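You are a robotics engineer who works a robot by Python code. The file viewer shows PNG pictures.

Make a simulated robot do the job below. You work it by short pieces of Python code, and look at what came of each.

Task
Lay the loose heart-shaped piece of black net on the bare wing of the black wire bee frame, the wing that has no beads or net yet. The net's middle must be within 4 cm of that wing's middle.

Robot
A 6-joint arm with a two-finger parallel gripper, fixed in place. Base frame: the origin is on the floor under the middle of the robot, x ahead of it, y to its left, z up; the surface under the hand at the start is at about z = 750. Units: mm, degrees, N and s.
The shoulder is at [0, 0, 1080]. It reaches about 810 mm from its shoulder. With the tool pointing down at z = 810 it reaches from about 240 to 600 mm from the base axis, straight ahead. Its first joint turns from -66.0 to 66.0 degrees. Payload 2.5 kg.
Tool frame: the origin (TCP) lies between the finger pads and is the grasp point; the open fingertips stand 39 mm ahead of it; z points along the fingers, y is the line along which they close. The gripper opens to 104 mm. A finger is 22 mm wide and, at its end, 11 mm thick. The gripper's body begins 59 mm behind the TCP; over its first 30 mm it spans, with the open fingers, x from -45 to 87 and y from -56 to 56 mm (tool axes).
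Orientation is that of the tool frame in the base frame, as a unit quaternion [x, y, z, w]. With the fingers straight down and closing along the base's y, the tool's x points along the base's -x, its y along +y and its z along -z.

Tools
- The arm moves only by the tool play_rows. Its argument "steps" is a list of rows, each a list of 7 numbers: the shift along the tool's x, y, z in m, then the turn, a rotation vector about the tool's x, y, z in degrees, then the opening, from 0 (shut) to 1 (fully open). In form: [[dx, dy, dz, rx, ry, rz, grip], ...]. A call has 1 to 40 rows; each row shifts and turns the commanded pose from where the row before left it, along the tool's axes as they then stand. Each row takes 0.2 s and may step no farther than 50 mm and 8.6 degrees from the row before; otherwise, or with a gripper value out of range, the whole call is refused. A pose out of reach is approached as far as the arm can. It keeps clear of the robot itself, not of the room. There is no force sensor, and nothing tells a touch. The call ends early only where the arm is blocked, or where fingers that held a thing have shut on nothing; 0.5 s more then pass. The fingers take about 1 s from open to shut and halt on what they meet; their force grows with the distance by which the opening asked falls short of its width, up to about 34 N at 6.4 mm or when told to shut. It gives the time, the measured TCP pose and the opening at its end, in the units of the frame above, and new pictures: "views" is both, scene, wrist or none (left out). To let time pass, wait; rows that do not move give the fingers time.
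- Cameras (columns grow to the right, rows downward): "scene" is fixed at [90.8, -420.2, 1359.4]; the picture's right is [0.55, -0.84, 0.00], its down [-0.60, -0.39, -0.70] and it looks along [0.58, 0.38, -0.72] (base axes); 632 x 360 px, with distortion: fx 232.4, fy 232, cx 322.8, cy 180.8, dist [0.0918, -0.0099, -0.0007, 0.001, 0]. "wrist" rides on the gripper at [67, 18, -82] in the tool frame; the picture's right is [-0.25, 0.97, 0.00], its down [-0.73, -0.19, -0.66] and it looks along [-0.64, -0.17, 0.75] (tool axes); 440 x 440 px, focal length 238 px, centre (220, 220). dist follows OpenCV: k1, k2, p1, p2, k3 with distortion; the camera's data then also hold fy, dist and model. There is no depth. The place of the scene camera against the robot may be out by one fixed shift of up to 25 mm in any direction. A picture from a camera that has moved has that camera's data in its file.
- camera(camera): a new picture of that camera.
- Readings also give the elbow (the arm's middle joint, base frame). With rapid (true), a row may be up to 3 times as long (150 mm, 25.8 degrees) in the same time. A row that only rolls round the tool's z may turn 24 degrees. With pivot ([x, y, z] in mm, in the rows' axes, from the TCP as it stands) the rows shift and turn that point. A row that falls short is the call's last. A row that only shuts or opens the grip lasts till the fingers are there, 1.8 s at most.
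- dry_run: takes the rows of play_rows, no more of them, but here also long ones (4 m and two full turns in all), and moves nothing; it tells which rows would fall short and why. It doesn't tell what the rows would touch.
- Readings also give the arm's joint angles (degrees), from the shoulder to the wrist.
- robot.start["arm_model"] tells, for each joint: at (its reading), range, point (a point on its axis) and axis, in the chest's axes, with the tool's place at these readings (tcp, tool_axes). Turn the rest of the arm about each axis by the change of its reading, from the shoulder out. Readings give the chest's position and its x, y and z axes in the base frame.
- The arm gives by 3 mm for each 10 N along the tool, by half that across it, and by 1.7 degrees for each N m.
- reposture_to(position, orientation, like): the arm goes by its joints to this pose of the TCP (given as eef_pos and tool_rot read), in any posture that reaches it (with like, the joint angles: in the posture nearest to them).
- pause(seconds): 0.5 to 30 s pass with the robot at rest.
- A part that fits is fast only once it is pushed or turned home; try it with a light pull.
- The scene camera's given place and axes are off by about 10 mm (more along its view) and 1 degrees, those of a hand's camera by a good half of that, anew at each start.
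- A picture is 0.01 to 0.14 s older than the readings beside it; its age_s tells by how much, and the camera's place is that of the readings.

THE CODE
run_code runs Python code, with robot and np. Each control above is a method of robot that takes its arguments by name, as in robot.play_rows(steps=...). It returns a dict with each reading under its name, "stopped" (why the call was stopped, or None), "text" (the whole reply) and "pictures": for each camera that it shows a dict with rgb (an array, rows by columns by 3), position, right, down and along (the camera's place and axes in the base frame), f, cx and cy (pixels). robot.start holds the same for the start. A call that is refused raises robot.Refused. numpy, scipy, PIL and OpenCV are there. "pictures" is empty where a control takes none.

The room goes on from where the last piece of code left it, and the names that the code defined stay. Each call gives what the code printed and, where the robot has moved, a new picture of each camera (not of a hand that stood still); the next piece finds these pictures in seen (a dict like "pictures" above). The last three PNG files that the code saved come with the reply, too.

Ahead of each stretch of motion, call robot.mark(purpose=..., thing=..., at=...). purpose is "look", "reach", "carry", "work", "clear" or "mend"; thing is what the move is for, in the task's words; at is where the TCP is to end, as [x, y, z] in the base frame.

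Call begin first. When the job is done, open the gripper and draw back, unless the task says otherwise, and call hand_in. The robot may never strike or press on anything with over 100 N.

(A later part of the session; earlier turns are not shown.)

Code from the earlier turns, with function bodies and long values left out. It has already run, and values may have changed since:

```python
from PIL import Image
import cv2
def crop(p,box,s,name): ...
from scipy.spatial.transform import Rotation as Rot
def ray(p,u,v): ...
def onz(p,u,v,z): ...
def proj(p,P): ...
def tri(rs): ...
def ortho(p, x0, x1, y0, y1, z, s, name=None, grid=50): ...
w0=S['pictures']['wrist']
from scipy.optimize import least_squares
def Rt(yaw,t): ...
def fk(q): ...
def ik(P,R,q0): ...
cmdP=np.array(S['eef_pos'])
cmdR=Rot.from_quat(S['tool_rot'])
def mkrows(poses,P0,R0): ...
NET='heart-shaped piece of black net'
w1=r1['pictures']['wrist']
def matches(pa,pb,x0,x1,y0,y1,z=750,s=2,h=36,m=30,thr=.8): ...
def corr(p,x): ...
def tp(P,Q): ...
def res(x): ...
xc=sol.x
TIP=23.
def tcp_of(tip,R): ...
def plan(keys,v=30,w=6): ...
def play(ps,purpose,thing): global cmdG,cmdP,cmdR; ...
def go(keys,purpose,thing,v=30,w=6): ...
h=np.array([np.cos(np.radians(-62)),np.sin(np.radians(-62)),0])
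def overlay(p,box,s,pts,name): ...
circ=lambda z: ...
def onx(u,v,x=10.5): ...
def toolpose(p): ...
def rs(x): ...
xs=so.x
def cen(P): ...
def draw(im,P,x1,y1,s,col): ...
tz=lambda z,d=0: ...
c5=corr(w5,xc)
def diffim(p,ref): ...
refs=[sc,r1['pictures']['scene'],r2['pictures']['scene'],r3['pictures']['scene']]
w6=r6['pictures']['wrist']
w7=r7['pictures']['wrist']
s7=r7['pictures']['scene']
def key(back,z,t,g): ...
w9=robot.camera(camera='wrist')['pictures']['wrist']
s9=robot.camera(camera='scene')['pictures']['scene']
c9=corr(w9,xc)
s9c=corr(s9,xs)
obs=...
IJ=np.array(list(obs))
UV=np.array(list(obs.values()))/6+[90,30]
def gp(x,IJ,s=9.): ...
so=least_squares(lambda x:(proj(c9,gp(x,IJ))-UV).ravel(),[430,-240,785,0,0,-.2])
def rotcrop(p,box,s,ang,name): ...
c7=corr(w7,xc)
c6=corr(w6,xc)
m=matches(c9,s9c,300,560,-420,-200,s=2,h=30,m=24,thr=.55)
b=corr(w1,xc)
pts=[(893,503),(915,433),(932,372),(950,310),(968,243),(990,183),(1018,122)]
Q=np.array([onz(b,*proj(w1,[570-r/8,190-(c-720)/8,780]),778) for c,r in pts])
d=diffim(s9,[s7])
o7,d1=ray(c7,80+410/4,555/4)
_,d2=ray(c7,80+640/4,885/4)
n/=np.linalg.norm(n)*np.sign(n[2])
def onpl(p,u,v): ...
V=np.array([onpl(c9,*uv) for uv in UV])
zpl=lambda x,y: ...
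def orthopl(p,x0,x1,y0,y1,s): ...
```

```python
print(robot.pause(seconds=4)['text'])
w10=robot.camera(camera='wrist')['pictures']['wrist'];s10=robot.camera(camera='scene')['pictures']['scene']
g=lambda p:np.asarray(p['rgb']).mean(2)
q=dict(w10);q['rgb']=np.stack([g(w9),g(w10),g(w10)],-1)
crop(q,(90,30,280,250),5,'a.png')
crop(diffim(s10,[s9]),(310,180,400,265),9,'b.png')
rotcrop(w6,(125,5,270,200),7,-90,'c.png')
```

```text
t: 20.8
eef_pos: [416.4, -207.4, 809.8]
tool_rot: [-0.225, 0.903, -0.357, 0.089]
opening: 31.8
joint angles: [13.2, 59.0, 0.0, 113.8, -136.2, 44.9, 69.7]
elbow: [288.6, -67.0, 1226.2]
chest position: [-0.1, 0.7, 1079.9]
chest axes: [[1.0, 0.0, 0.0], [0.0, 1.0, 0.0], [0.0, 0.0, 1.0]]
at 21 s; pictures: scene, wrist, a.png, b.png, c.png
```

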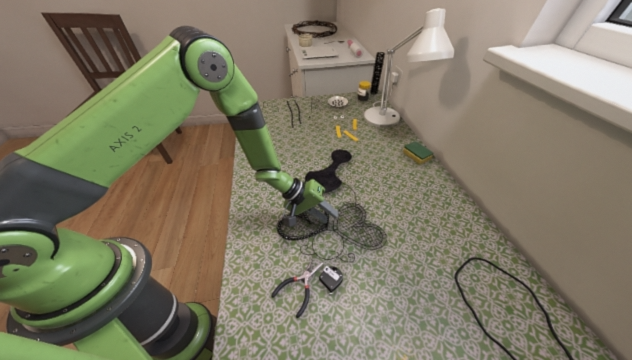

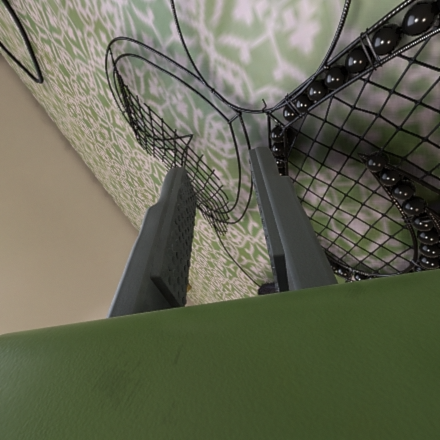

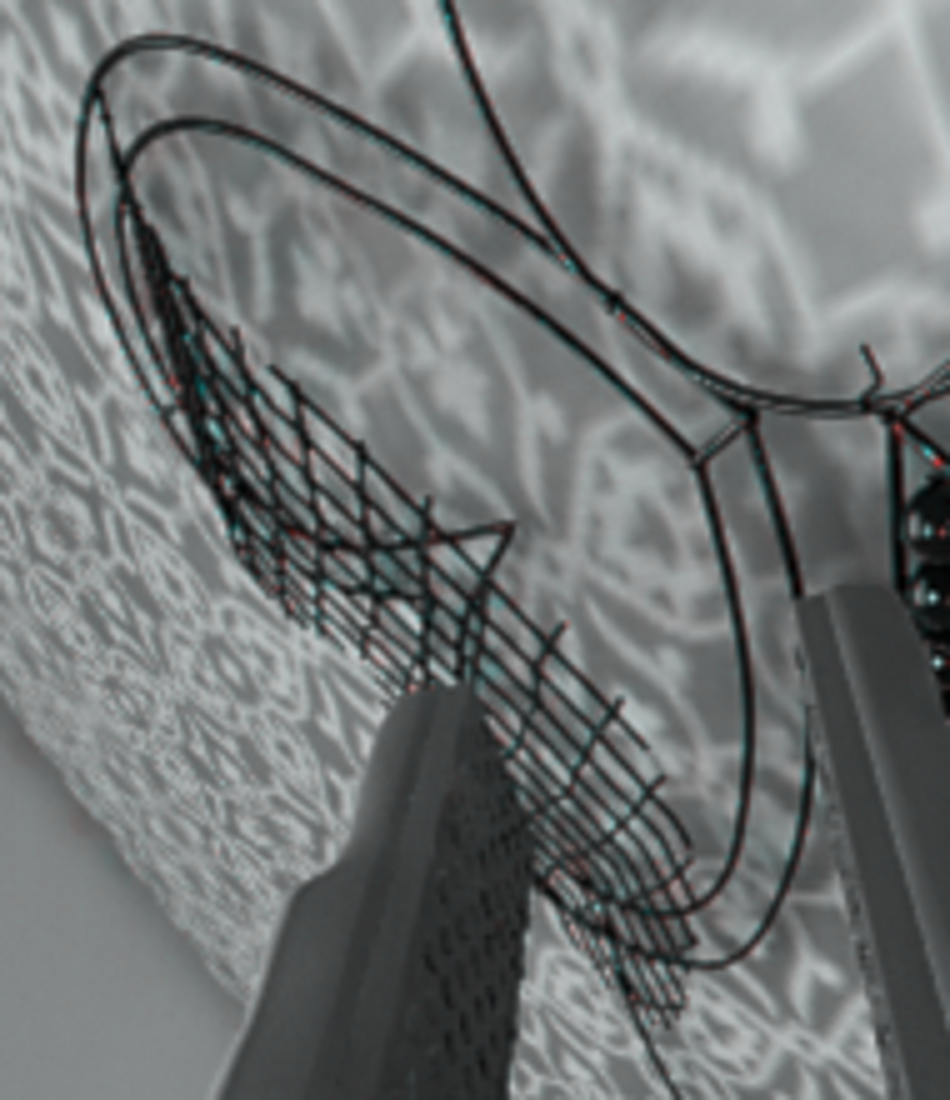

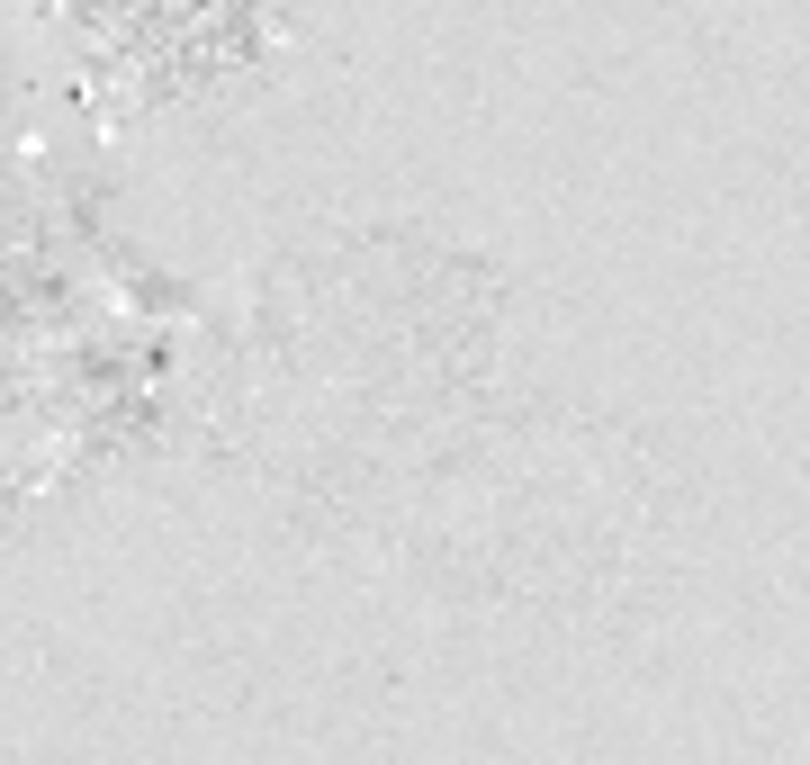

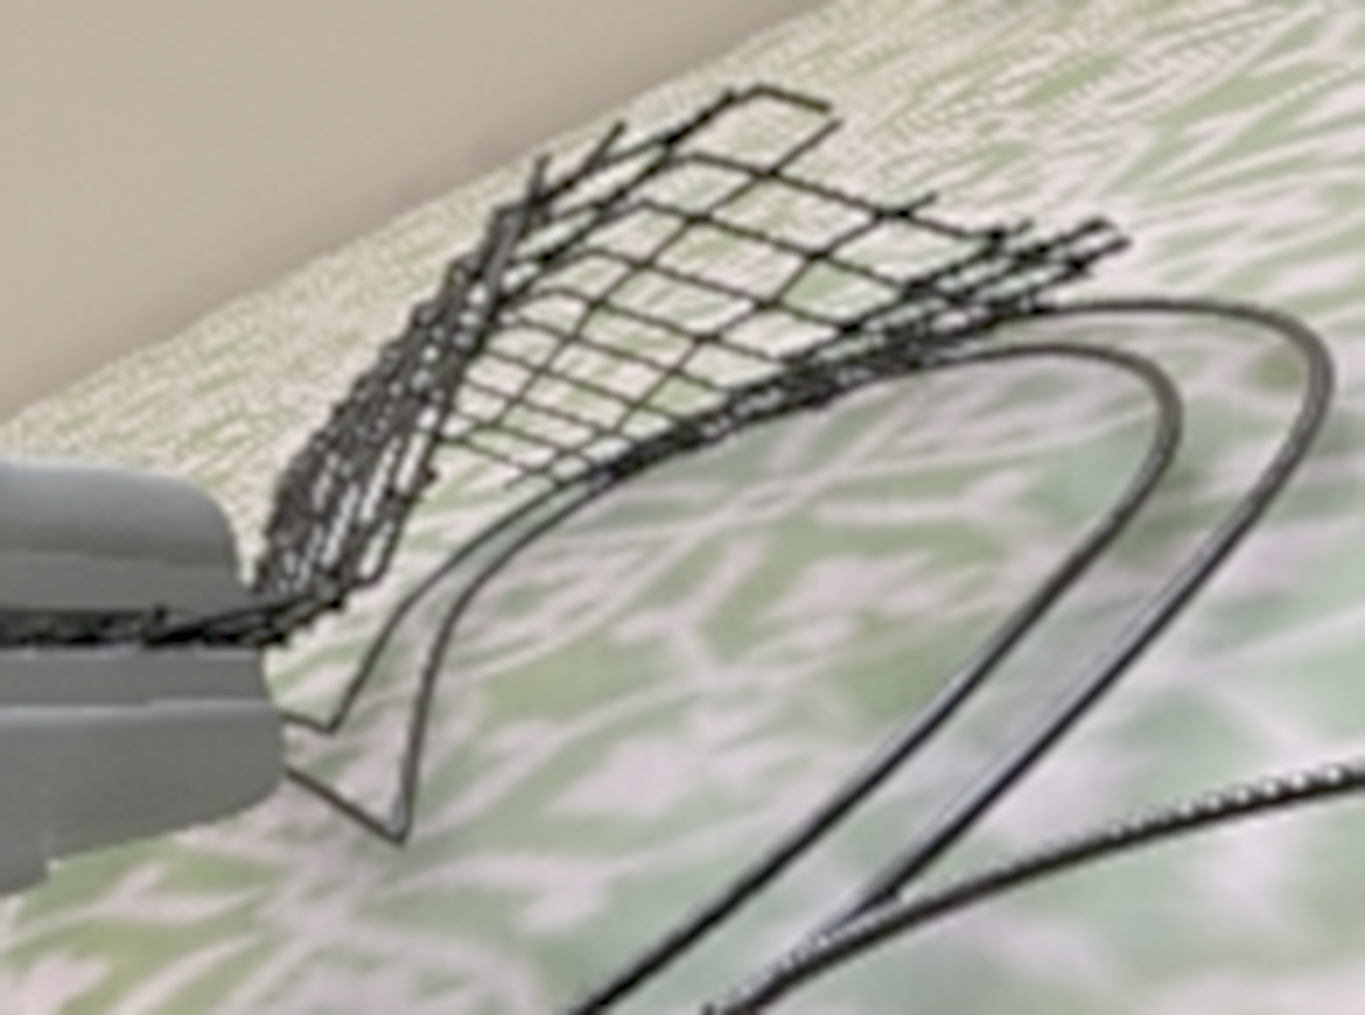

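```python
ang=np.radians(-16);ej=np.array([np.cos(ang),np.sin(ang),0]);ei=np.array([np.sin(ang),-np.cos(ang),0]);O=np.array([499.5,164.5,779])
def gview(p,zf,s=6.5):
    J,I=np.meshgrid(np.arange(125,-15,-1/s),np.arange(-45,145,1/s),indexing='ij')
    P=O+J[...,None]*ej+I[...,None]*ei;P[...,2]=zf(I)
    uv=proj(p,P).astype(np.float32)
    im=cv2.remap(np.asarray(p['rgb']).astype(np.uint8),uv[...,0]-.5,uv[...,1]-.5,cv2.INTER_CUBIC)
    for i in range(-4,16): cv2.putText(im,str(i),(int((i*9+45)*s)-6,14),0,.5,(0,0,255),2)
    for j in range(-1,14): cv2.putText(im,str(j),(0,int((125-j*9)*s)+5),0,.5,(0,0,255),2)
    for i in range(-4,16):
        for j in range(-1,14): cv2.circle(im,(int((i*9+45)*s),int((125-j*9)*s)),2,(255,0,0),-1)
    return im
zf=lambda I:np.interp(I,[-40,0,70,140],[777,780,781,766])
Image.fromarray(gview(corr(w0,xc),zf)).save('a.png');Image.fromarray(gview(corr(w1,xc),zf)).save('b.png')
rotcrop(w10,(100,50,240,245),8,-90,'c.png')
```

```text
at 21 s; pictures: a.png, b.png, c.png
```

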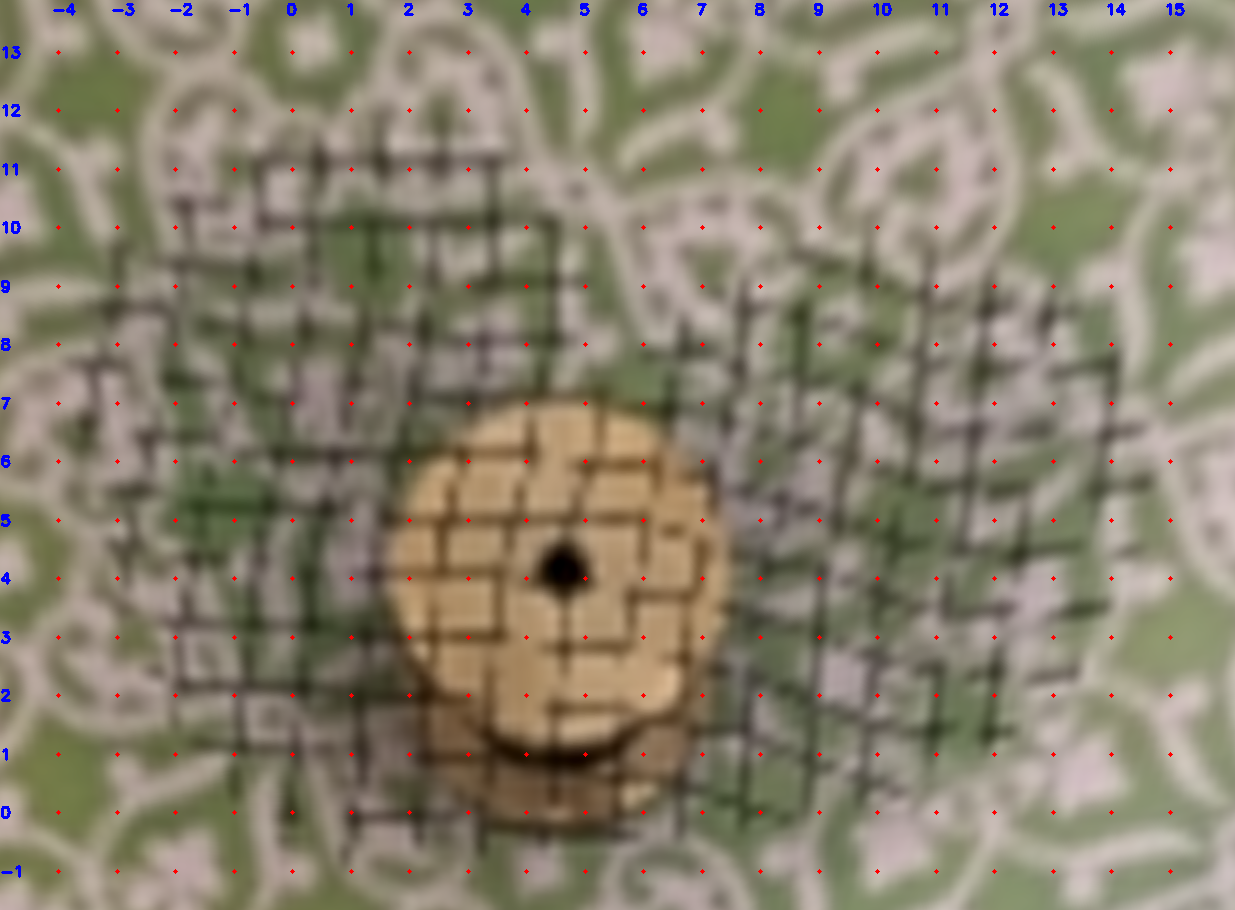

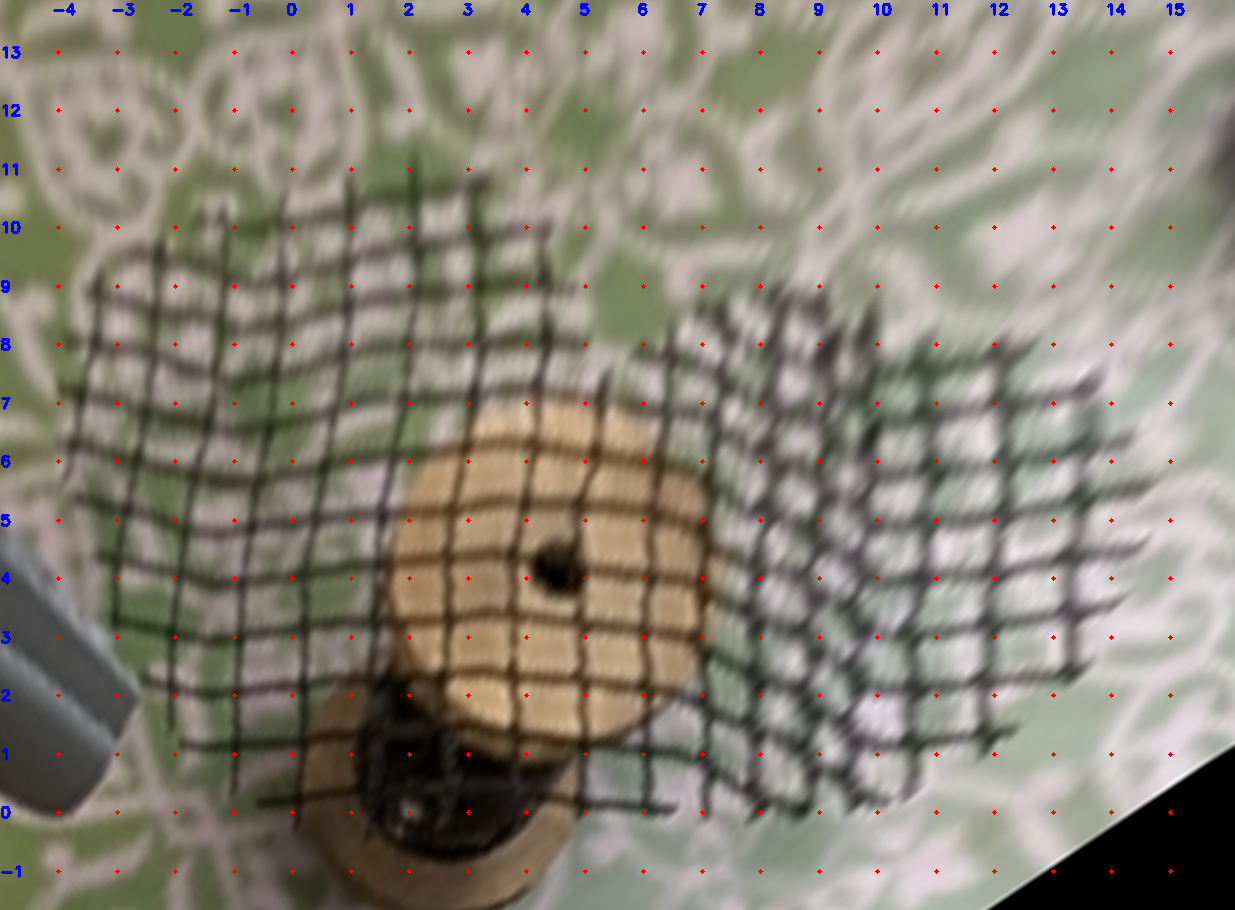

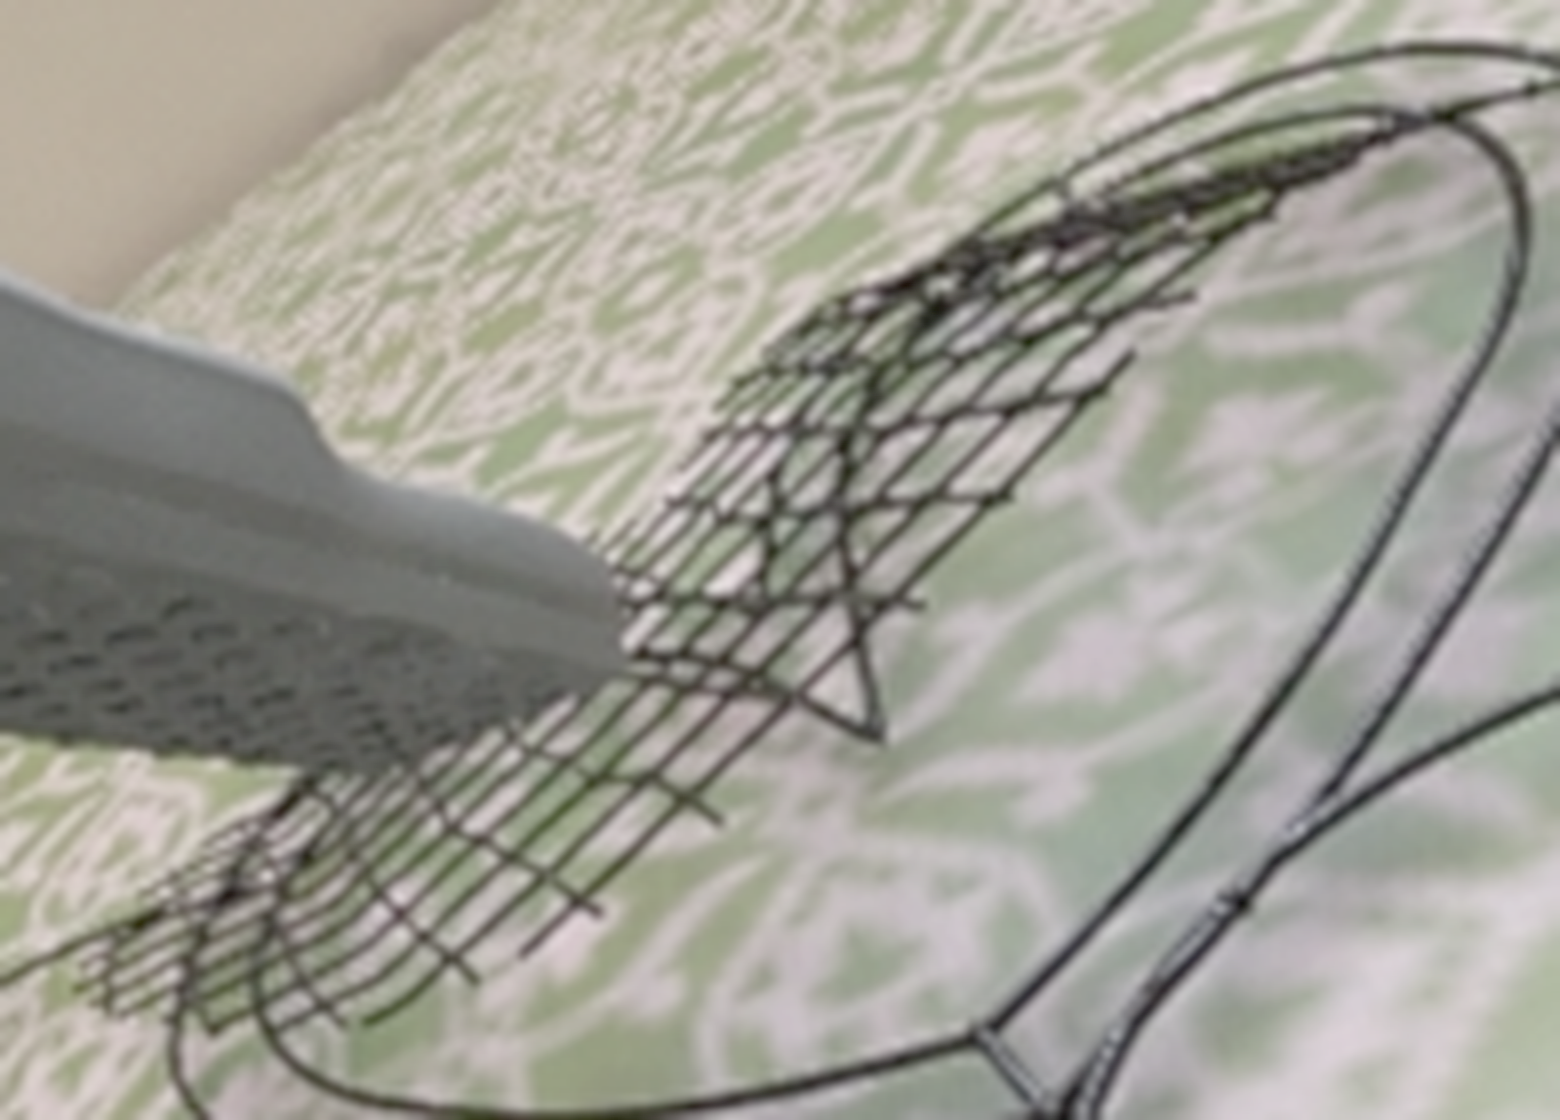

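```python
cl={0:(0,[(580,898),(548,875),(515,856),(485,840),(456,827),(440,806),(425,782)]),
1:(0,[(684,797),(650,779),(605,779),(565,763),(532,752),(508,730)]),
-1:(1,[(453,958),(425,935),(400,912),(379,892),(362,870),(353,850),(341,827),(327,807),(310,790)]),
4:(0,[(1000,497),(925,497),(865,505),(810,518),(765,520),(722,517),(697,505)]),
5:(0,[(1097,392),(1020,402),(955,411),(897,425),(845,432),(795,432),(757,431),(720,434)]),
6:(1,[(1100,320),(1030,340),(970,357),(915,368),(865,370),(820,369),(783,372),(750,378)])}
IJ=np.array([(i,j0+k) for i,(j0,L) in cl.items() for k in range(len(L))]);XY=np.array([p for i,(j0,L) in cl.items() for p in L],float)
UV=np.c_[100+XY[:,1]/8,50+(1560-XY[:,0])/8]
def gp(x,IJ): return Rot.from_rotvec(x[3:6]).apply(np.c_[IJ[:,1]*9.1,-IJ[:,0]*10-IJ[:,1]*1.2,0*IJ[:,0]])+x[:3]
for shift in(0,1):
    K=IJ.copy();K[K[:,0]>=4,0]+=shift
    so=least_squares(lambda x:(proj(c9,gp(x,K))-UV).ravel(),[430,-240,785,0,0,-.2]);print(shift,so.x[:3].round(1),np.degrees(so.x[3:]).round(1),np.abs(so.fun).mean())
    print(gp(so.x,np.array([[0,0],[6,0],[-2,3],[-2,10],[0,11.5],[3,11.5],[5,9.5],[7,8.5]])).round(1))
    allK=np.array([(i,j) for i in range(-1,7) for j in range(0,12 if i<4 else 8)])
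    overlay(c7,(120,0,300,300),3,[(gp(so.x,allK),(255,0,0))],f't{shift}.png')
    overlay(corr(diffim(s9,refs),xs),(320,185,395,260),8,[(gp(so.x,allK),(255,0,0))],f'u{shift}.png')
    globals()[f'fit{shift}']=so.x
Image.fromarray(np.hstack([np.array(Image.open(f't{k}.png')) for k in(0,1)])).save('a.png')
Image.fromarray(np.hstack([np.array(Image.open(f'u{k}.png')) for k in(0,1)])).save('b.png')
```

```text
0 [ 428.5 -231.   788.4] [  1.3  12.5 -13.5] 0.9177788148100592
[[ 428.5 -231.   788.4]
 [ 414.4 -289.3  788.6]
 [ 458.2 -221.3  782.4]
 [ 516.7 -244.1  768.7]
 [ 524.5 -268.4  765.8]
 [ 517.5 -297.6  765.9]
 [ 496.1 -310.5  769.9]
 [ 483.1 -326.7  771.9]]
1 [ 447.5 -241.9  774.3] [  2.    9.5 -11.3] 1.3206424045958753
[[ 447.5 -241.9  774.3]
 [ 435.6 -300.7  773.3]
 [ 477.1 -231.1  770.1]
 [ 537.  -251.6  759.3]
 [ 545.9 -275.5  756.6]
 [ 540.  -304.9  756.1]
 [ 518.9 -318.7  758.8]
 [ 506.4 -335.4  760. ]]
at 21 s; pictures: u1.png, a.png, b.png
```

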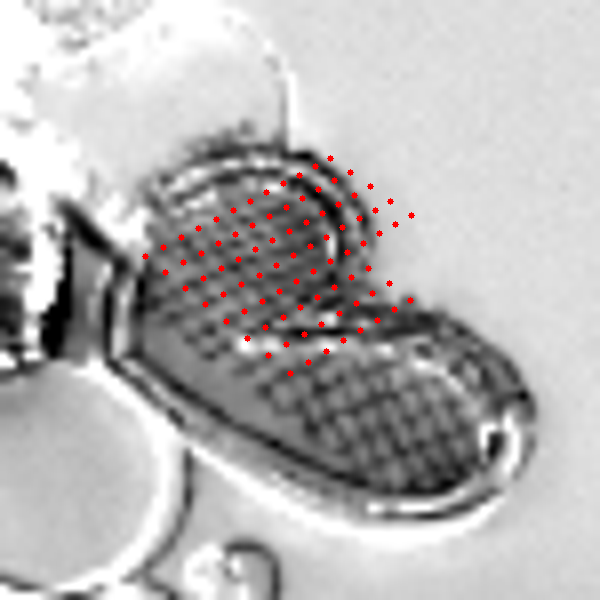

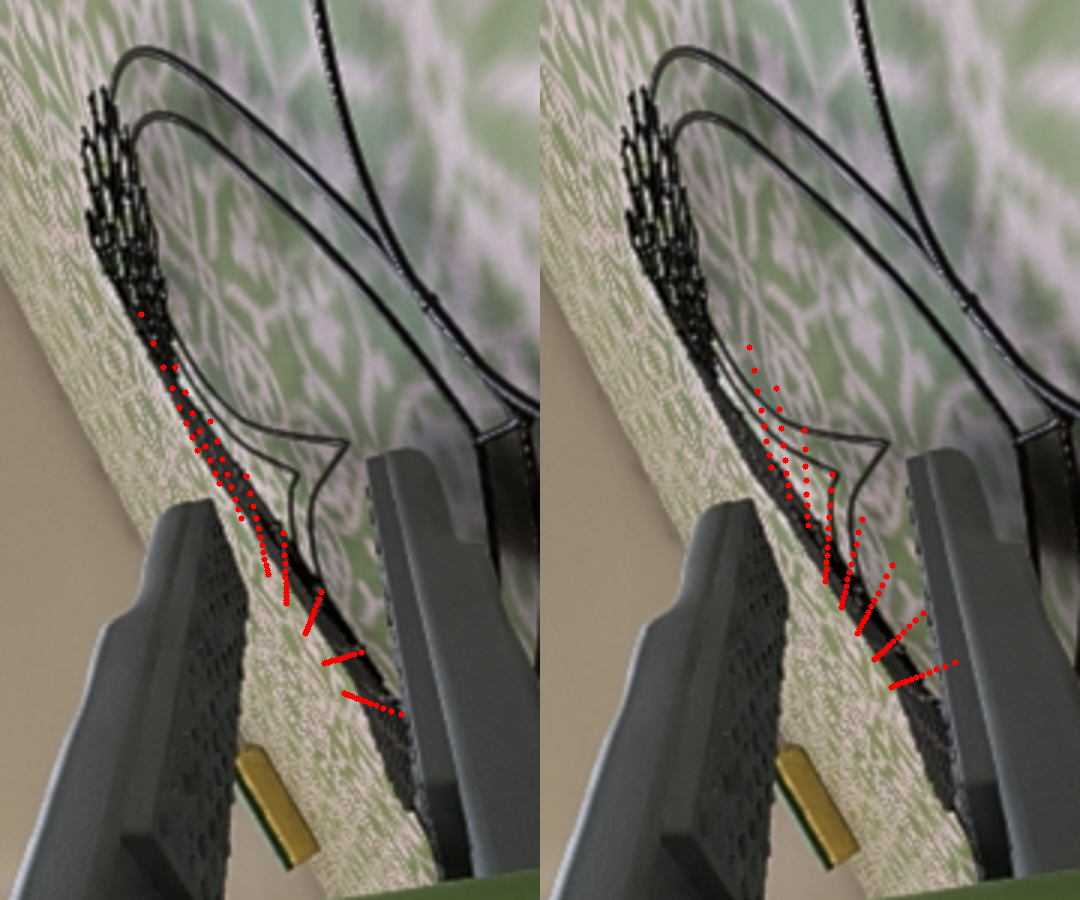

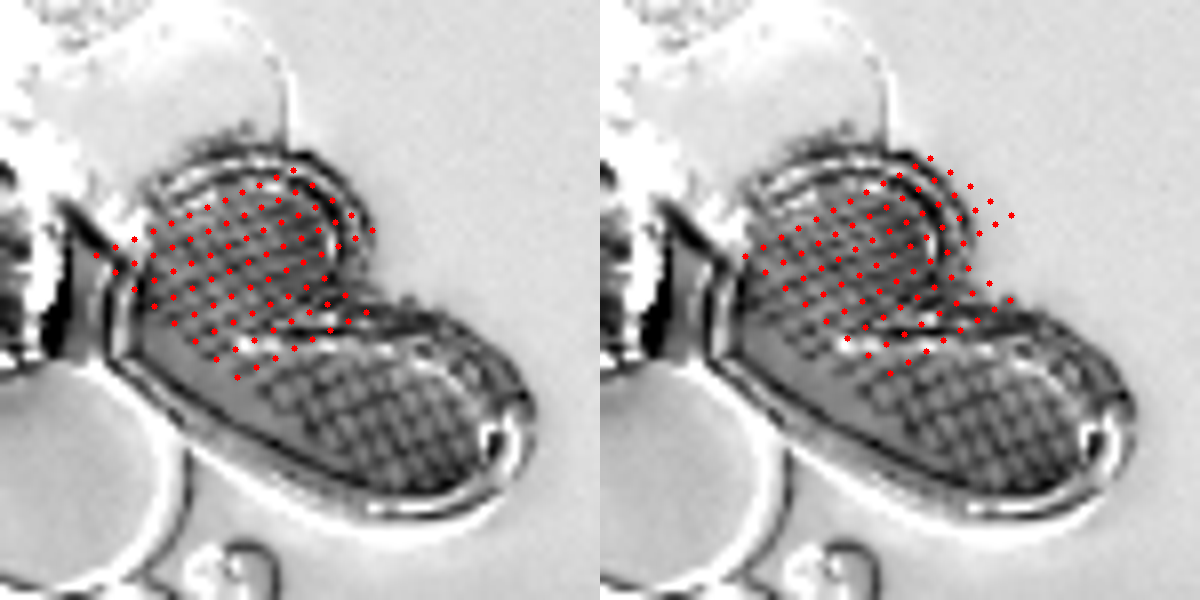

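```python
def keyC(C,t,g,v=None):
    # C: the lower finger's outer tip corner
    R=Rt(-62,t);o=g*104
    k=(np.array(C,float)-R.apply([0,o/2+.85+11,19.3+.19*o-TIP]),R,g)
    return k if v is None else k+(v,)
print(cmdP+cmdR.apply([0,15.6+11.85,25.2]))
r11=go([keyC((413,-206,799),52,.3),keyC((430,-265,806),58,.3),keyC((434,-282,798),58,.3)],'mend',NET,v=20,w=5)
w11=r11['pictures']['wrist'];s11=r11['pictures']['scene']
rotcrop(w11,(90,0,340,310),4,-90,'a.png')
ortho(corr(w11,xc),390,560,-400,-190,756,5,'b.png')
```

```text
[ 413.0913581  -205.57111533  772.51849594]
t: 22.8
eef_pos: [439.4, -290.3, 833.7]
tool_rot: [-0.231, 0.933, -0.266, 0.068]
opening: 31.8
joint angles: [26.5, 56.2, 0.0, 97.7, -97.7, 20.7, 28.7]
elbow: [259.4, -128.0, 1241.5]
joints allow a turn about the tool's z of: [140.0, -200.0]
chest position: [-0.1, 0.7, 1079.9]
chest axes: [[1.0, 0.0, 0.0], [0.0, 1.0, 0.0], [0.0, 0.0, 1.0]]
cmd [ 438.7 -290.8  833.9] tip [ 445.1 -301.   814.2] rot err [ 0.21 -0.15 -0.12]
at 23 s; pictures: scene, wrist, a.png, b.png
```

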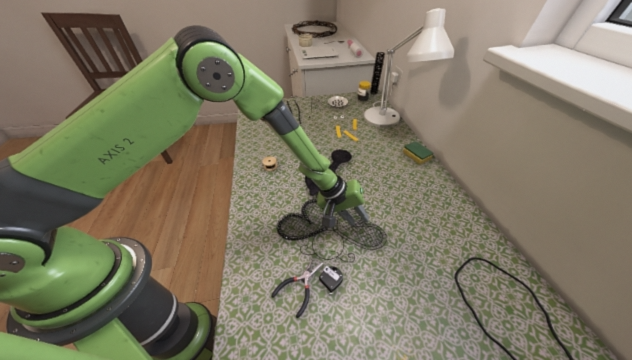

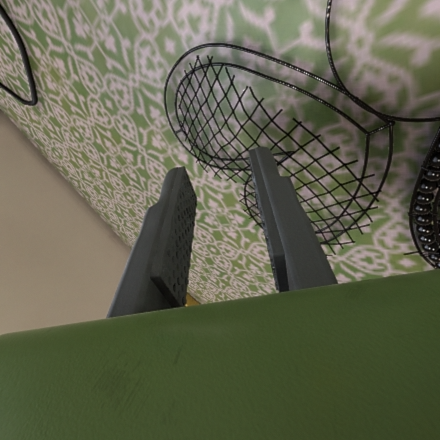

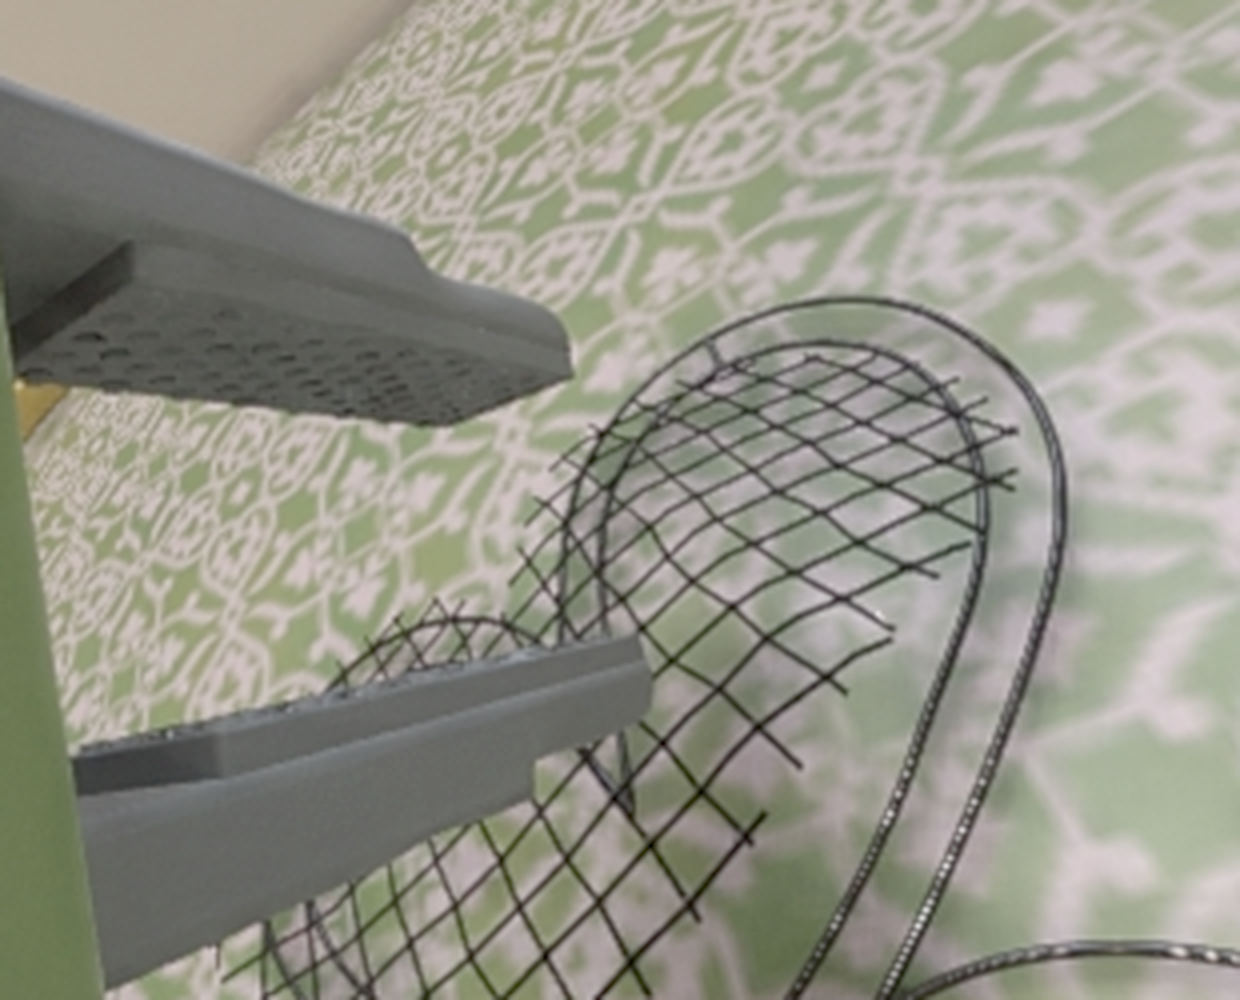

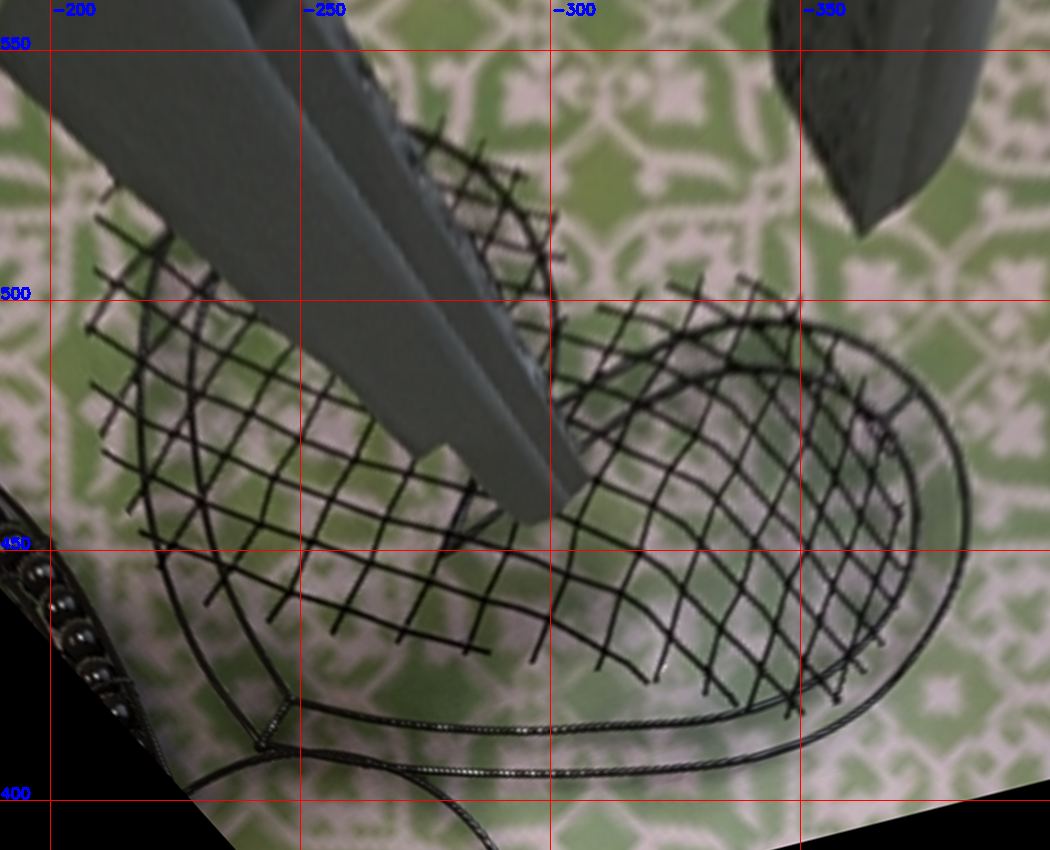

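```python
c11=corr(w11,xc)
def t2(p11,p9):
    X,e=tri([ray(c11,*proj(c11,[560-p11[1]/5,-190-p11[0]/5,756])),ray(c9,100+p9[1]/8,50+(1560-p9[0])/8)]);print(X.round(1),round(e[0],1))
t2((490,653),(1133,352));t2((470,646),(1097,392));t2((532,662),(1195,295));t2((162,568),(603,913));t2((140,531),(522,958));t2((206,605),(722,822));t2((128,514),(478,982));t2((90,330),(215,1028))
```

```text
[ 412.9 -283.4  790. ] 0.7
[ 414.4 -280.4  789.2] 0.7
[ 411.7 -289.9  789.4] 0.6
[ 428.7 -231.7  785.6] 0.9
[ 435.5 -227.7  784.1] 0.8
[ 421.6 -239.3  787.6] 0.8
[ 439.  -225.4  783.3] 0.9
[ 472.5 -217.5  779.5] 0.9
at 23 s; pictures: none, as the robot has not moved
```

```python
r12=go([keyC((433,-282,762),58,.3)],'mend',NET,v=9,w=5)
w12=r12['pictures']['wrist'];s12=r12['pictures']['scene']
rotcrop(w12,(90,0,400,310),4,-90,'a.png')
ortho(corr(w12,xc),390,560,-400,-190,756,5,'b.png')
```

```text
t: 24.6
eef_pos: [439.0, -291.8, 800.1]
tool_rot: [-0.232, 0.933, -0.268, 0.067]
opening: 31.6
joint angles: [26.5, 61.4, 0.0, 95.8, -108.1, 21.2, 39.3]
elbow: [269.6, -138.5, 1213.8]
joints allow a turn about the tool's z of: [130.0, -210.0]
chest position: [-0.1, 0.7, 1079.9]
chest axes: [[1.0, 0.0, 0.0], [0.0, 1.0, 0.0], [0.0, 0.0, 1.0]]
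cmd [ 437.7 -290.8  797.9] tip [ 444.7 -302.6  780.6] rot err [-0.04 -0.06 -0.06]
at 25 s; pictures: scene, wrist, a.png, b.png
```

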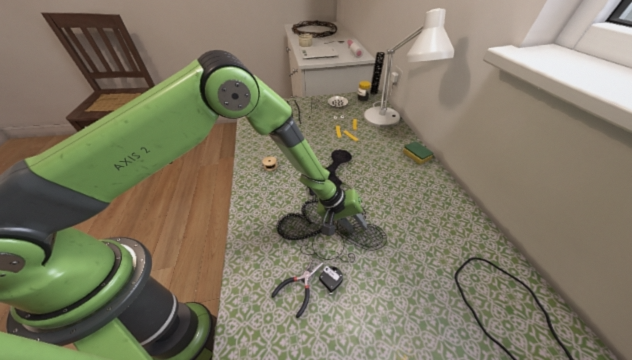

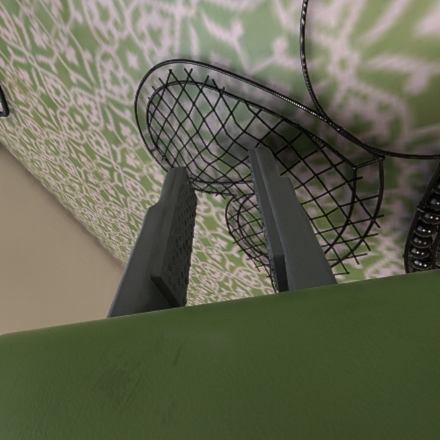

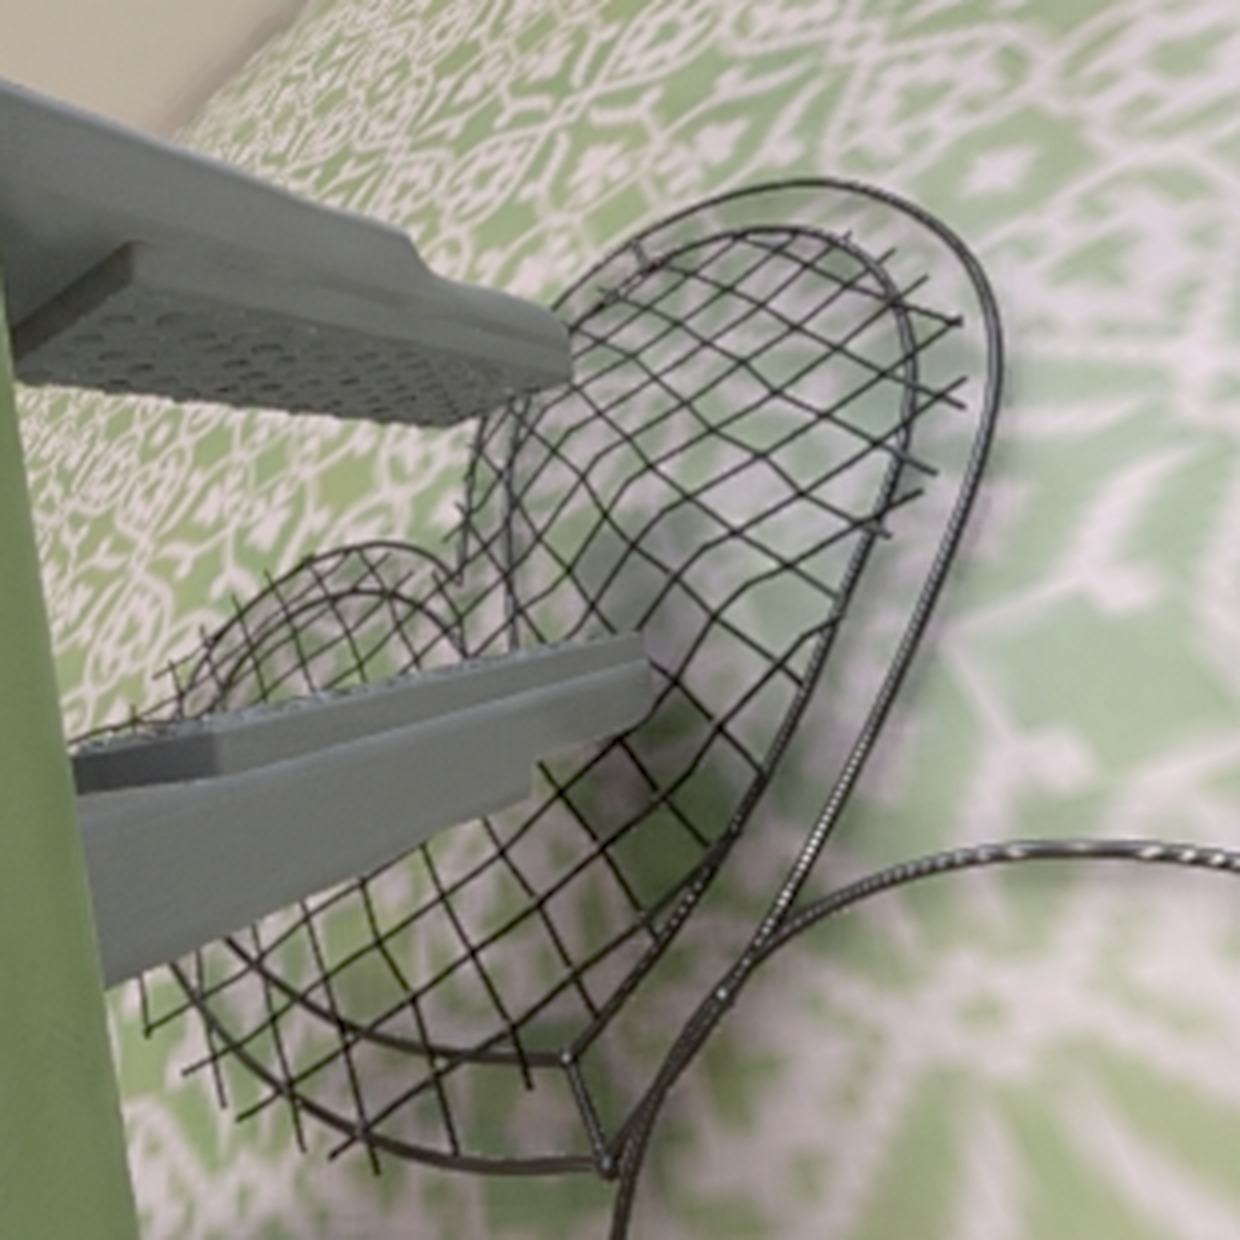

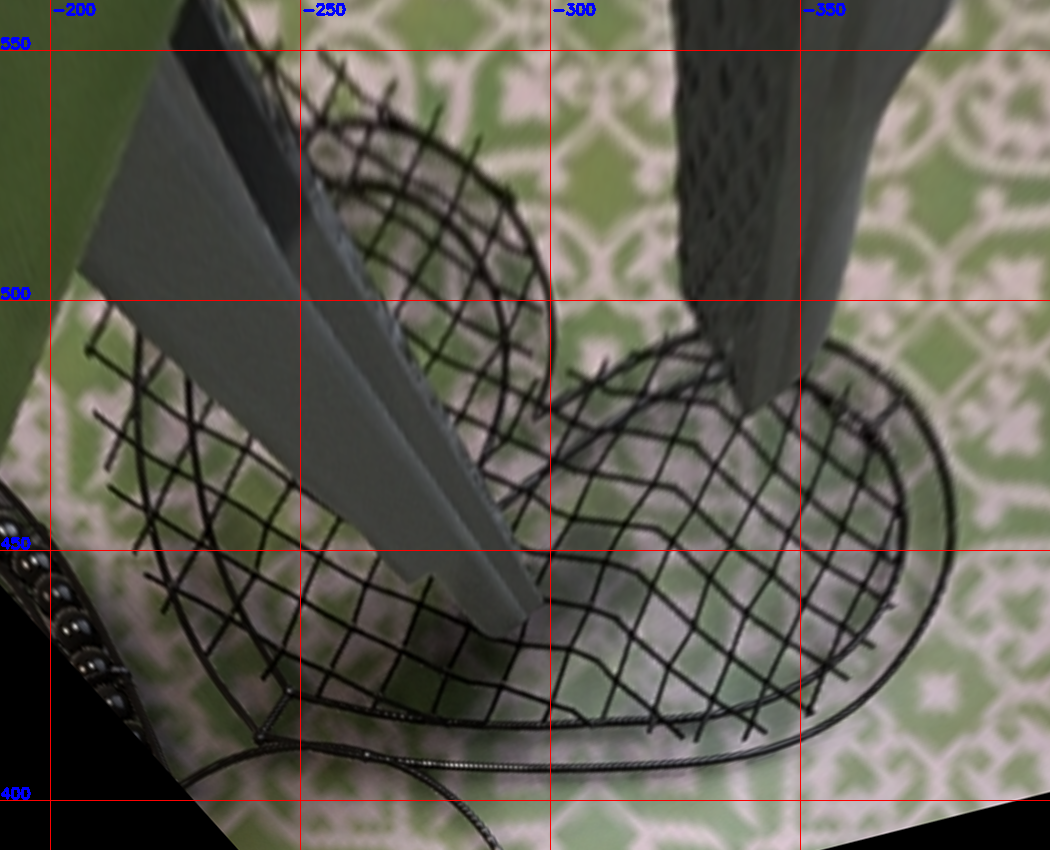

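```python
t0=cmdP+cmdR.apply([0,0,TIP])
r13=go([(t0+[0,0,35],Rt(-62,58),.3,15),(t0+[0,0,130]-45*h,Rt(-62,58),1.,28)],'clear',NET)
w13=r13['pictures']['wrist'];s13=r13['pictures']['scene']
c13=corr(w13,xc)
Image.fromarray(np.hstack([ortho(c13,380,570,-400,-190,757,3.5),ortho(corr(s13,xs),380,570,-400,-190,757,3.5)])).save('a.png')
rotcrop(w13,(110,0,330,220),5,-90,'b.png')
ortho(corr(diffim(s13,refs),xs),380,570,-400,-190,757,3.5,'c.png')
```

```text
t: 26.8
eef_pos: [416.7, -249.0, 927.1]
tool_rot: [-0.231, 0.933, -0.268, 0.069]
opening: 103.5
joint angles: [22.7, 39.0, 0.0, 109.2, -80.0, 23.5, 12.0]
elbow: [210.6, -86.1, 1319.0]
joints allow a turn about the tool's z of: [160.0, -180.0]
chest position: [-0.1, 0.7, 1079.9]
chest axes: [[1.0, 0.0, 0.0], [0.0, 1.0, 0.0], [0.0, 0.0, 1.0]]
cmd [ 416.5 -251.   927.9] tip [ 422.5 -259.8  907.6] rot err [ 0.02 -0.31 -0.11]
at 27 s; pictures: scene, wrist, a.png, b.png, c.png
```

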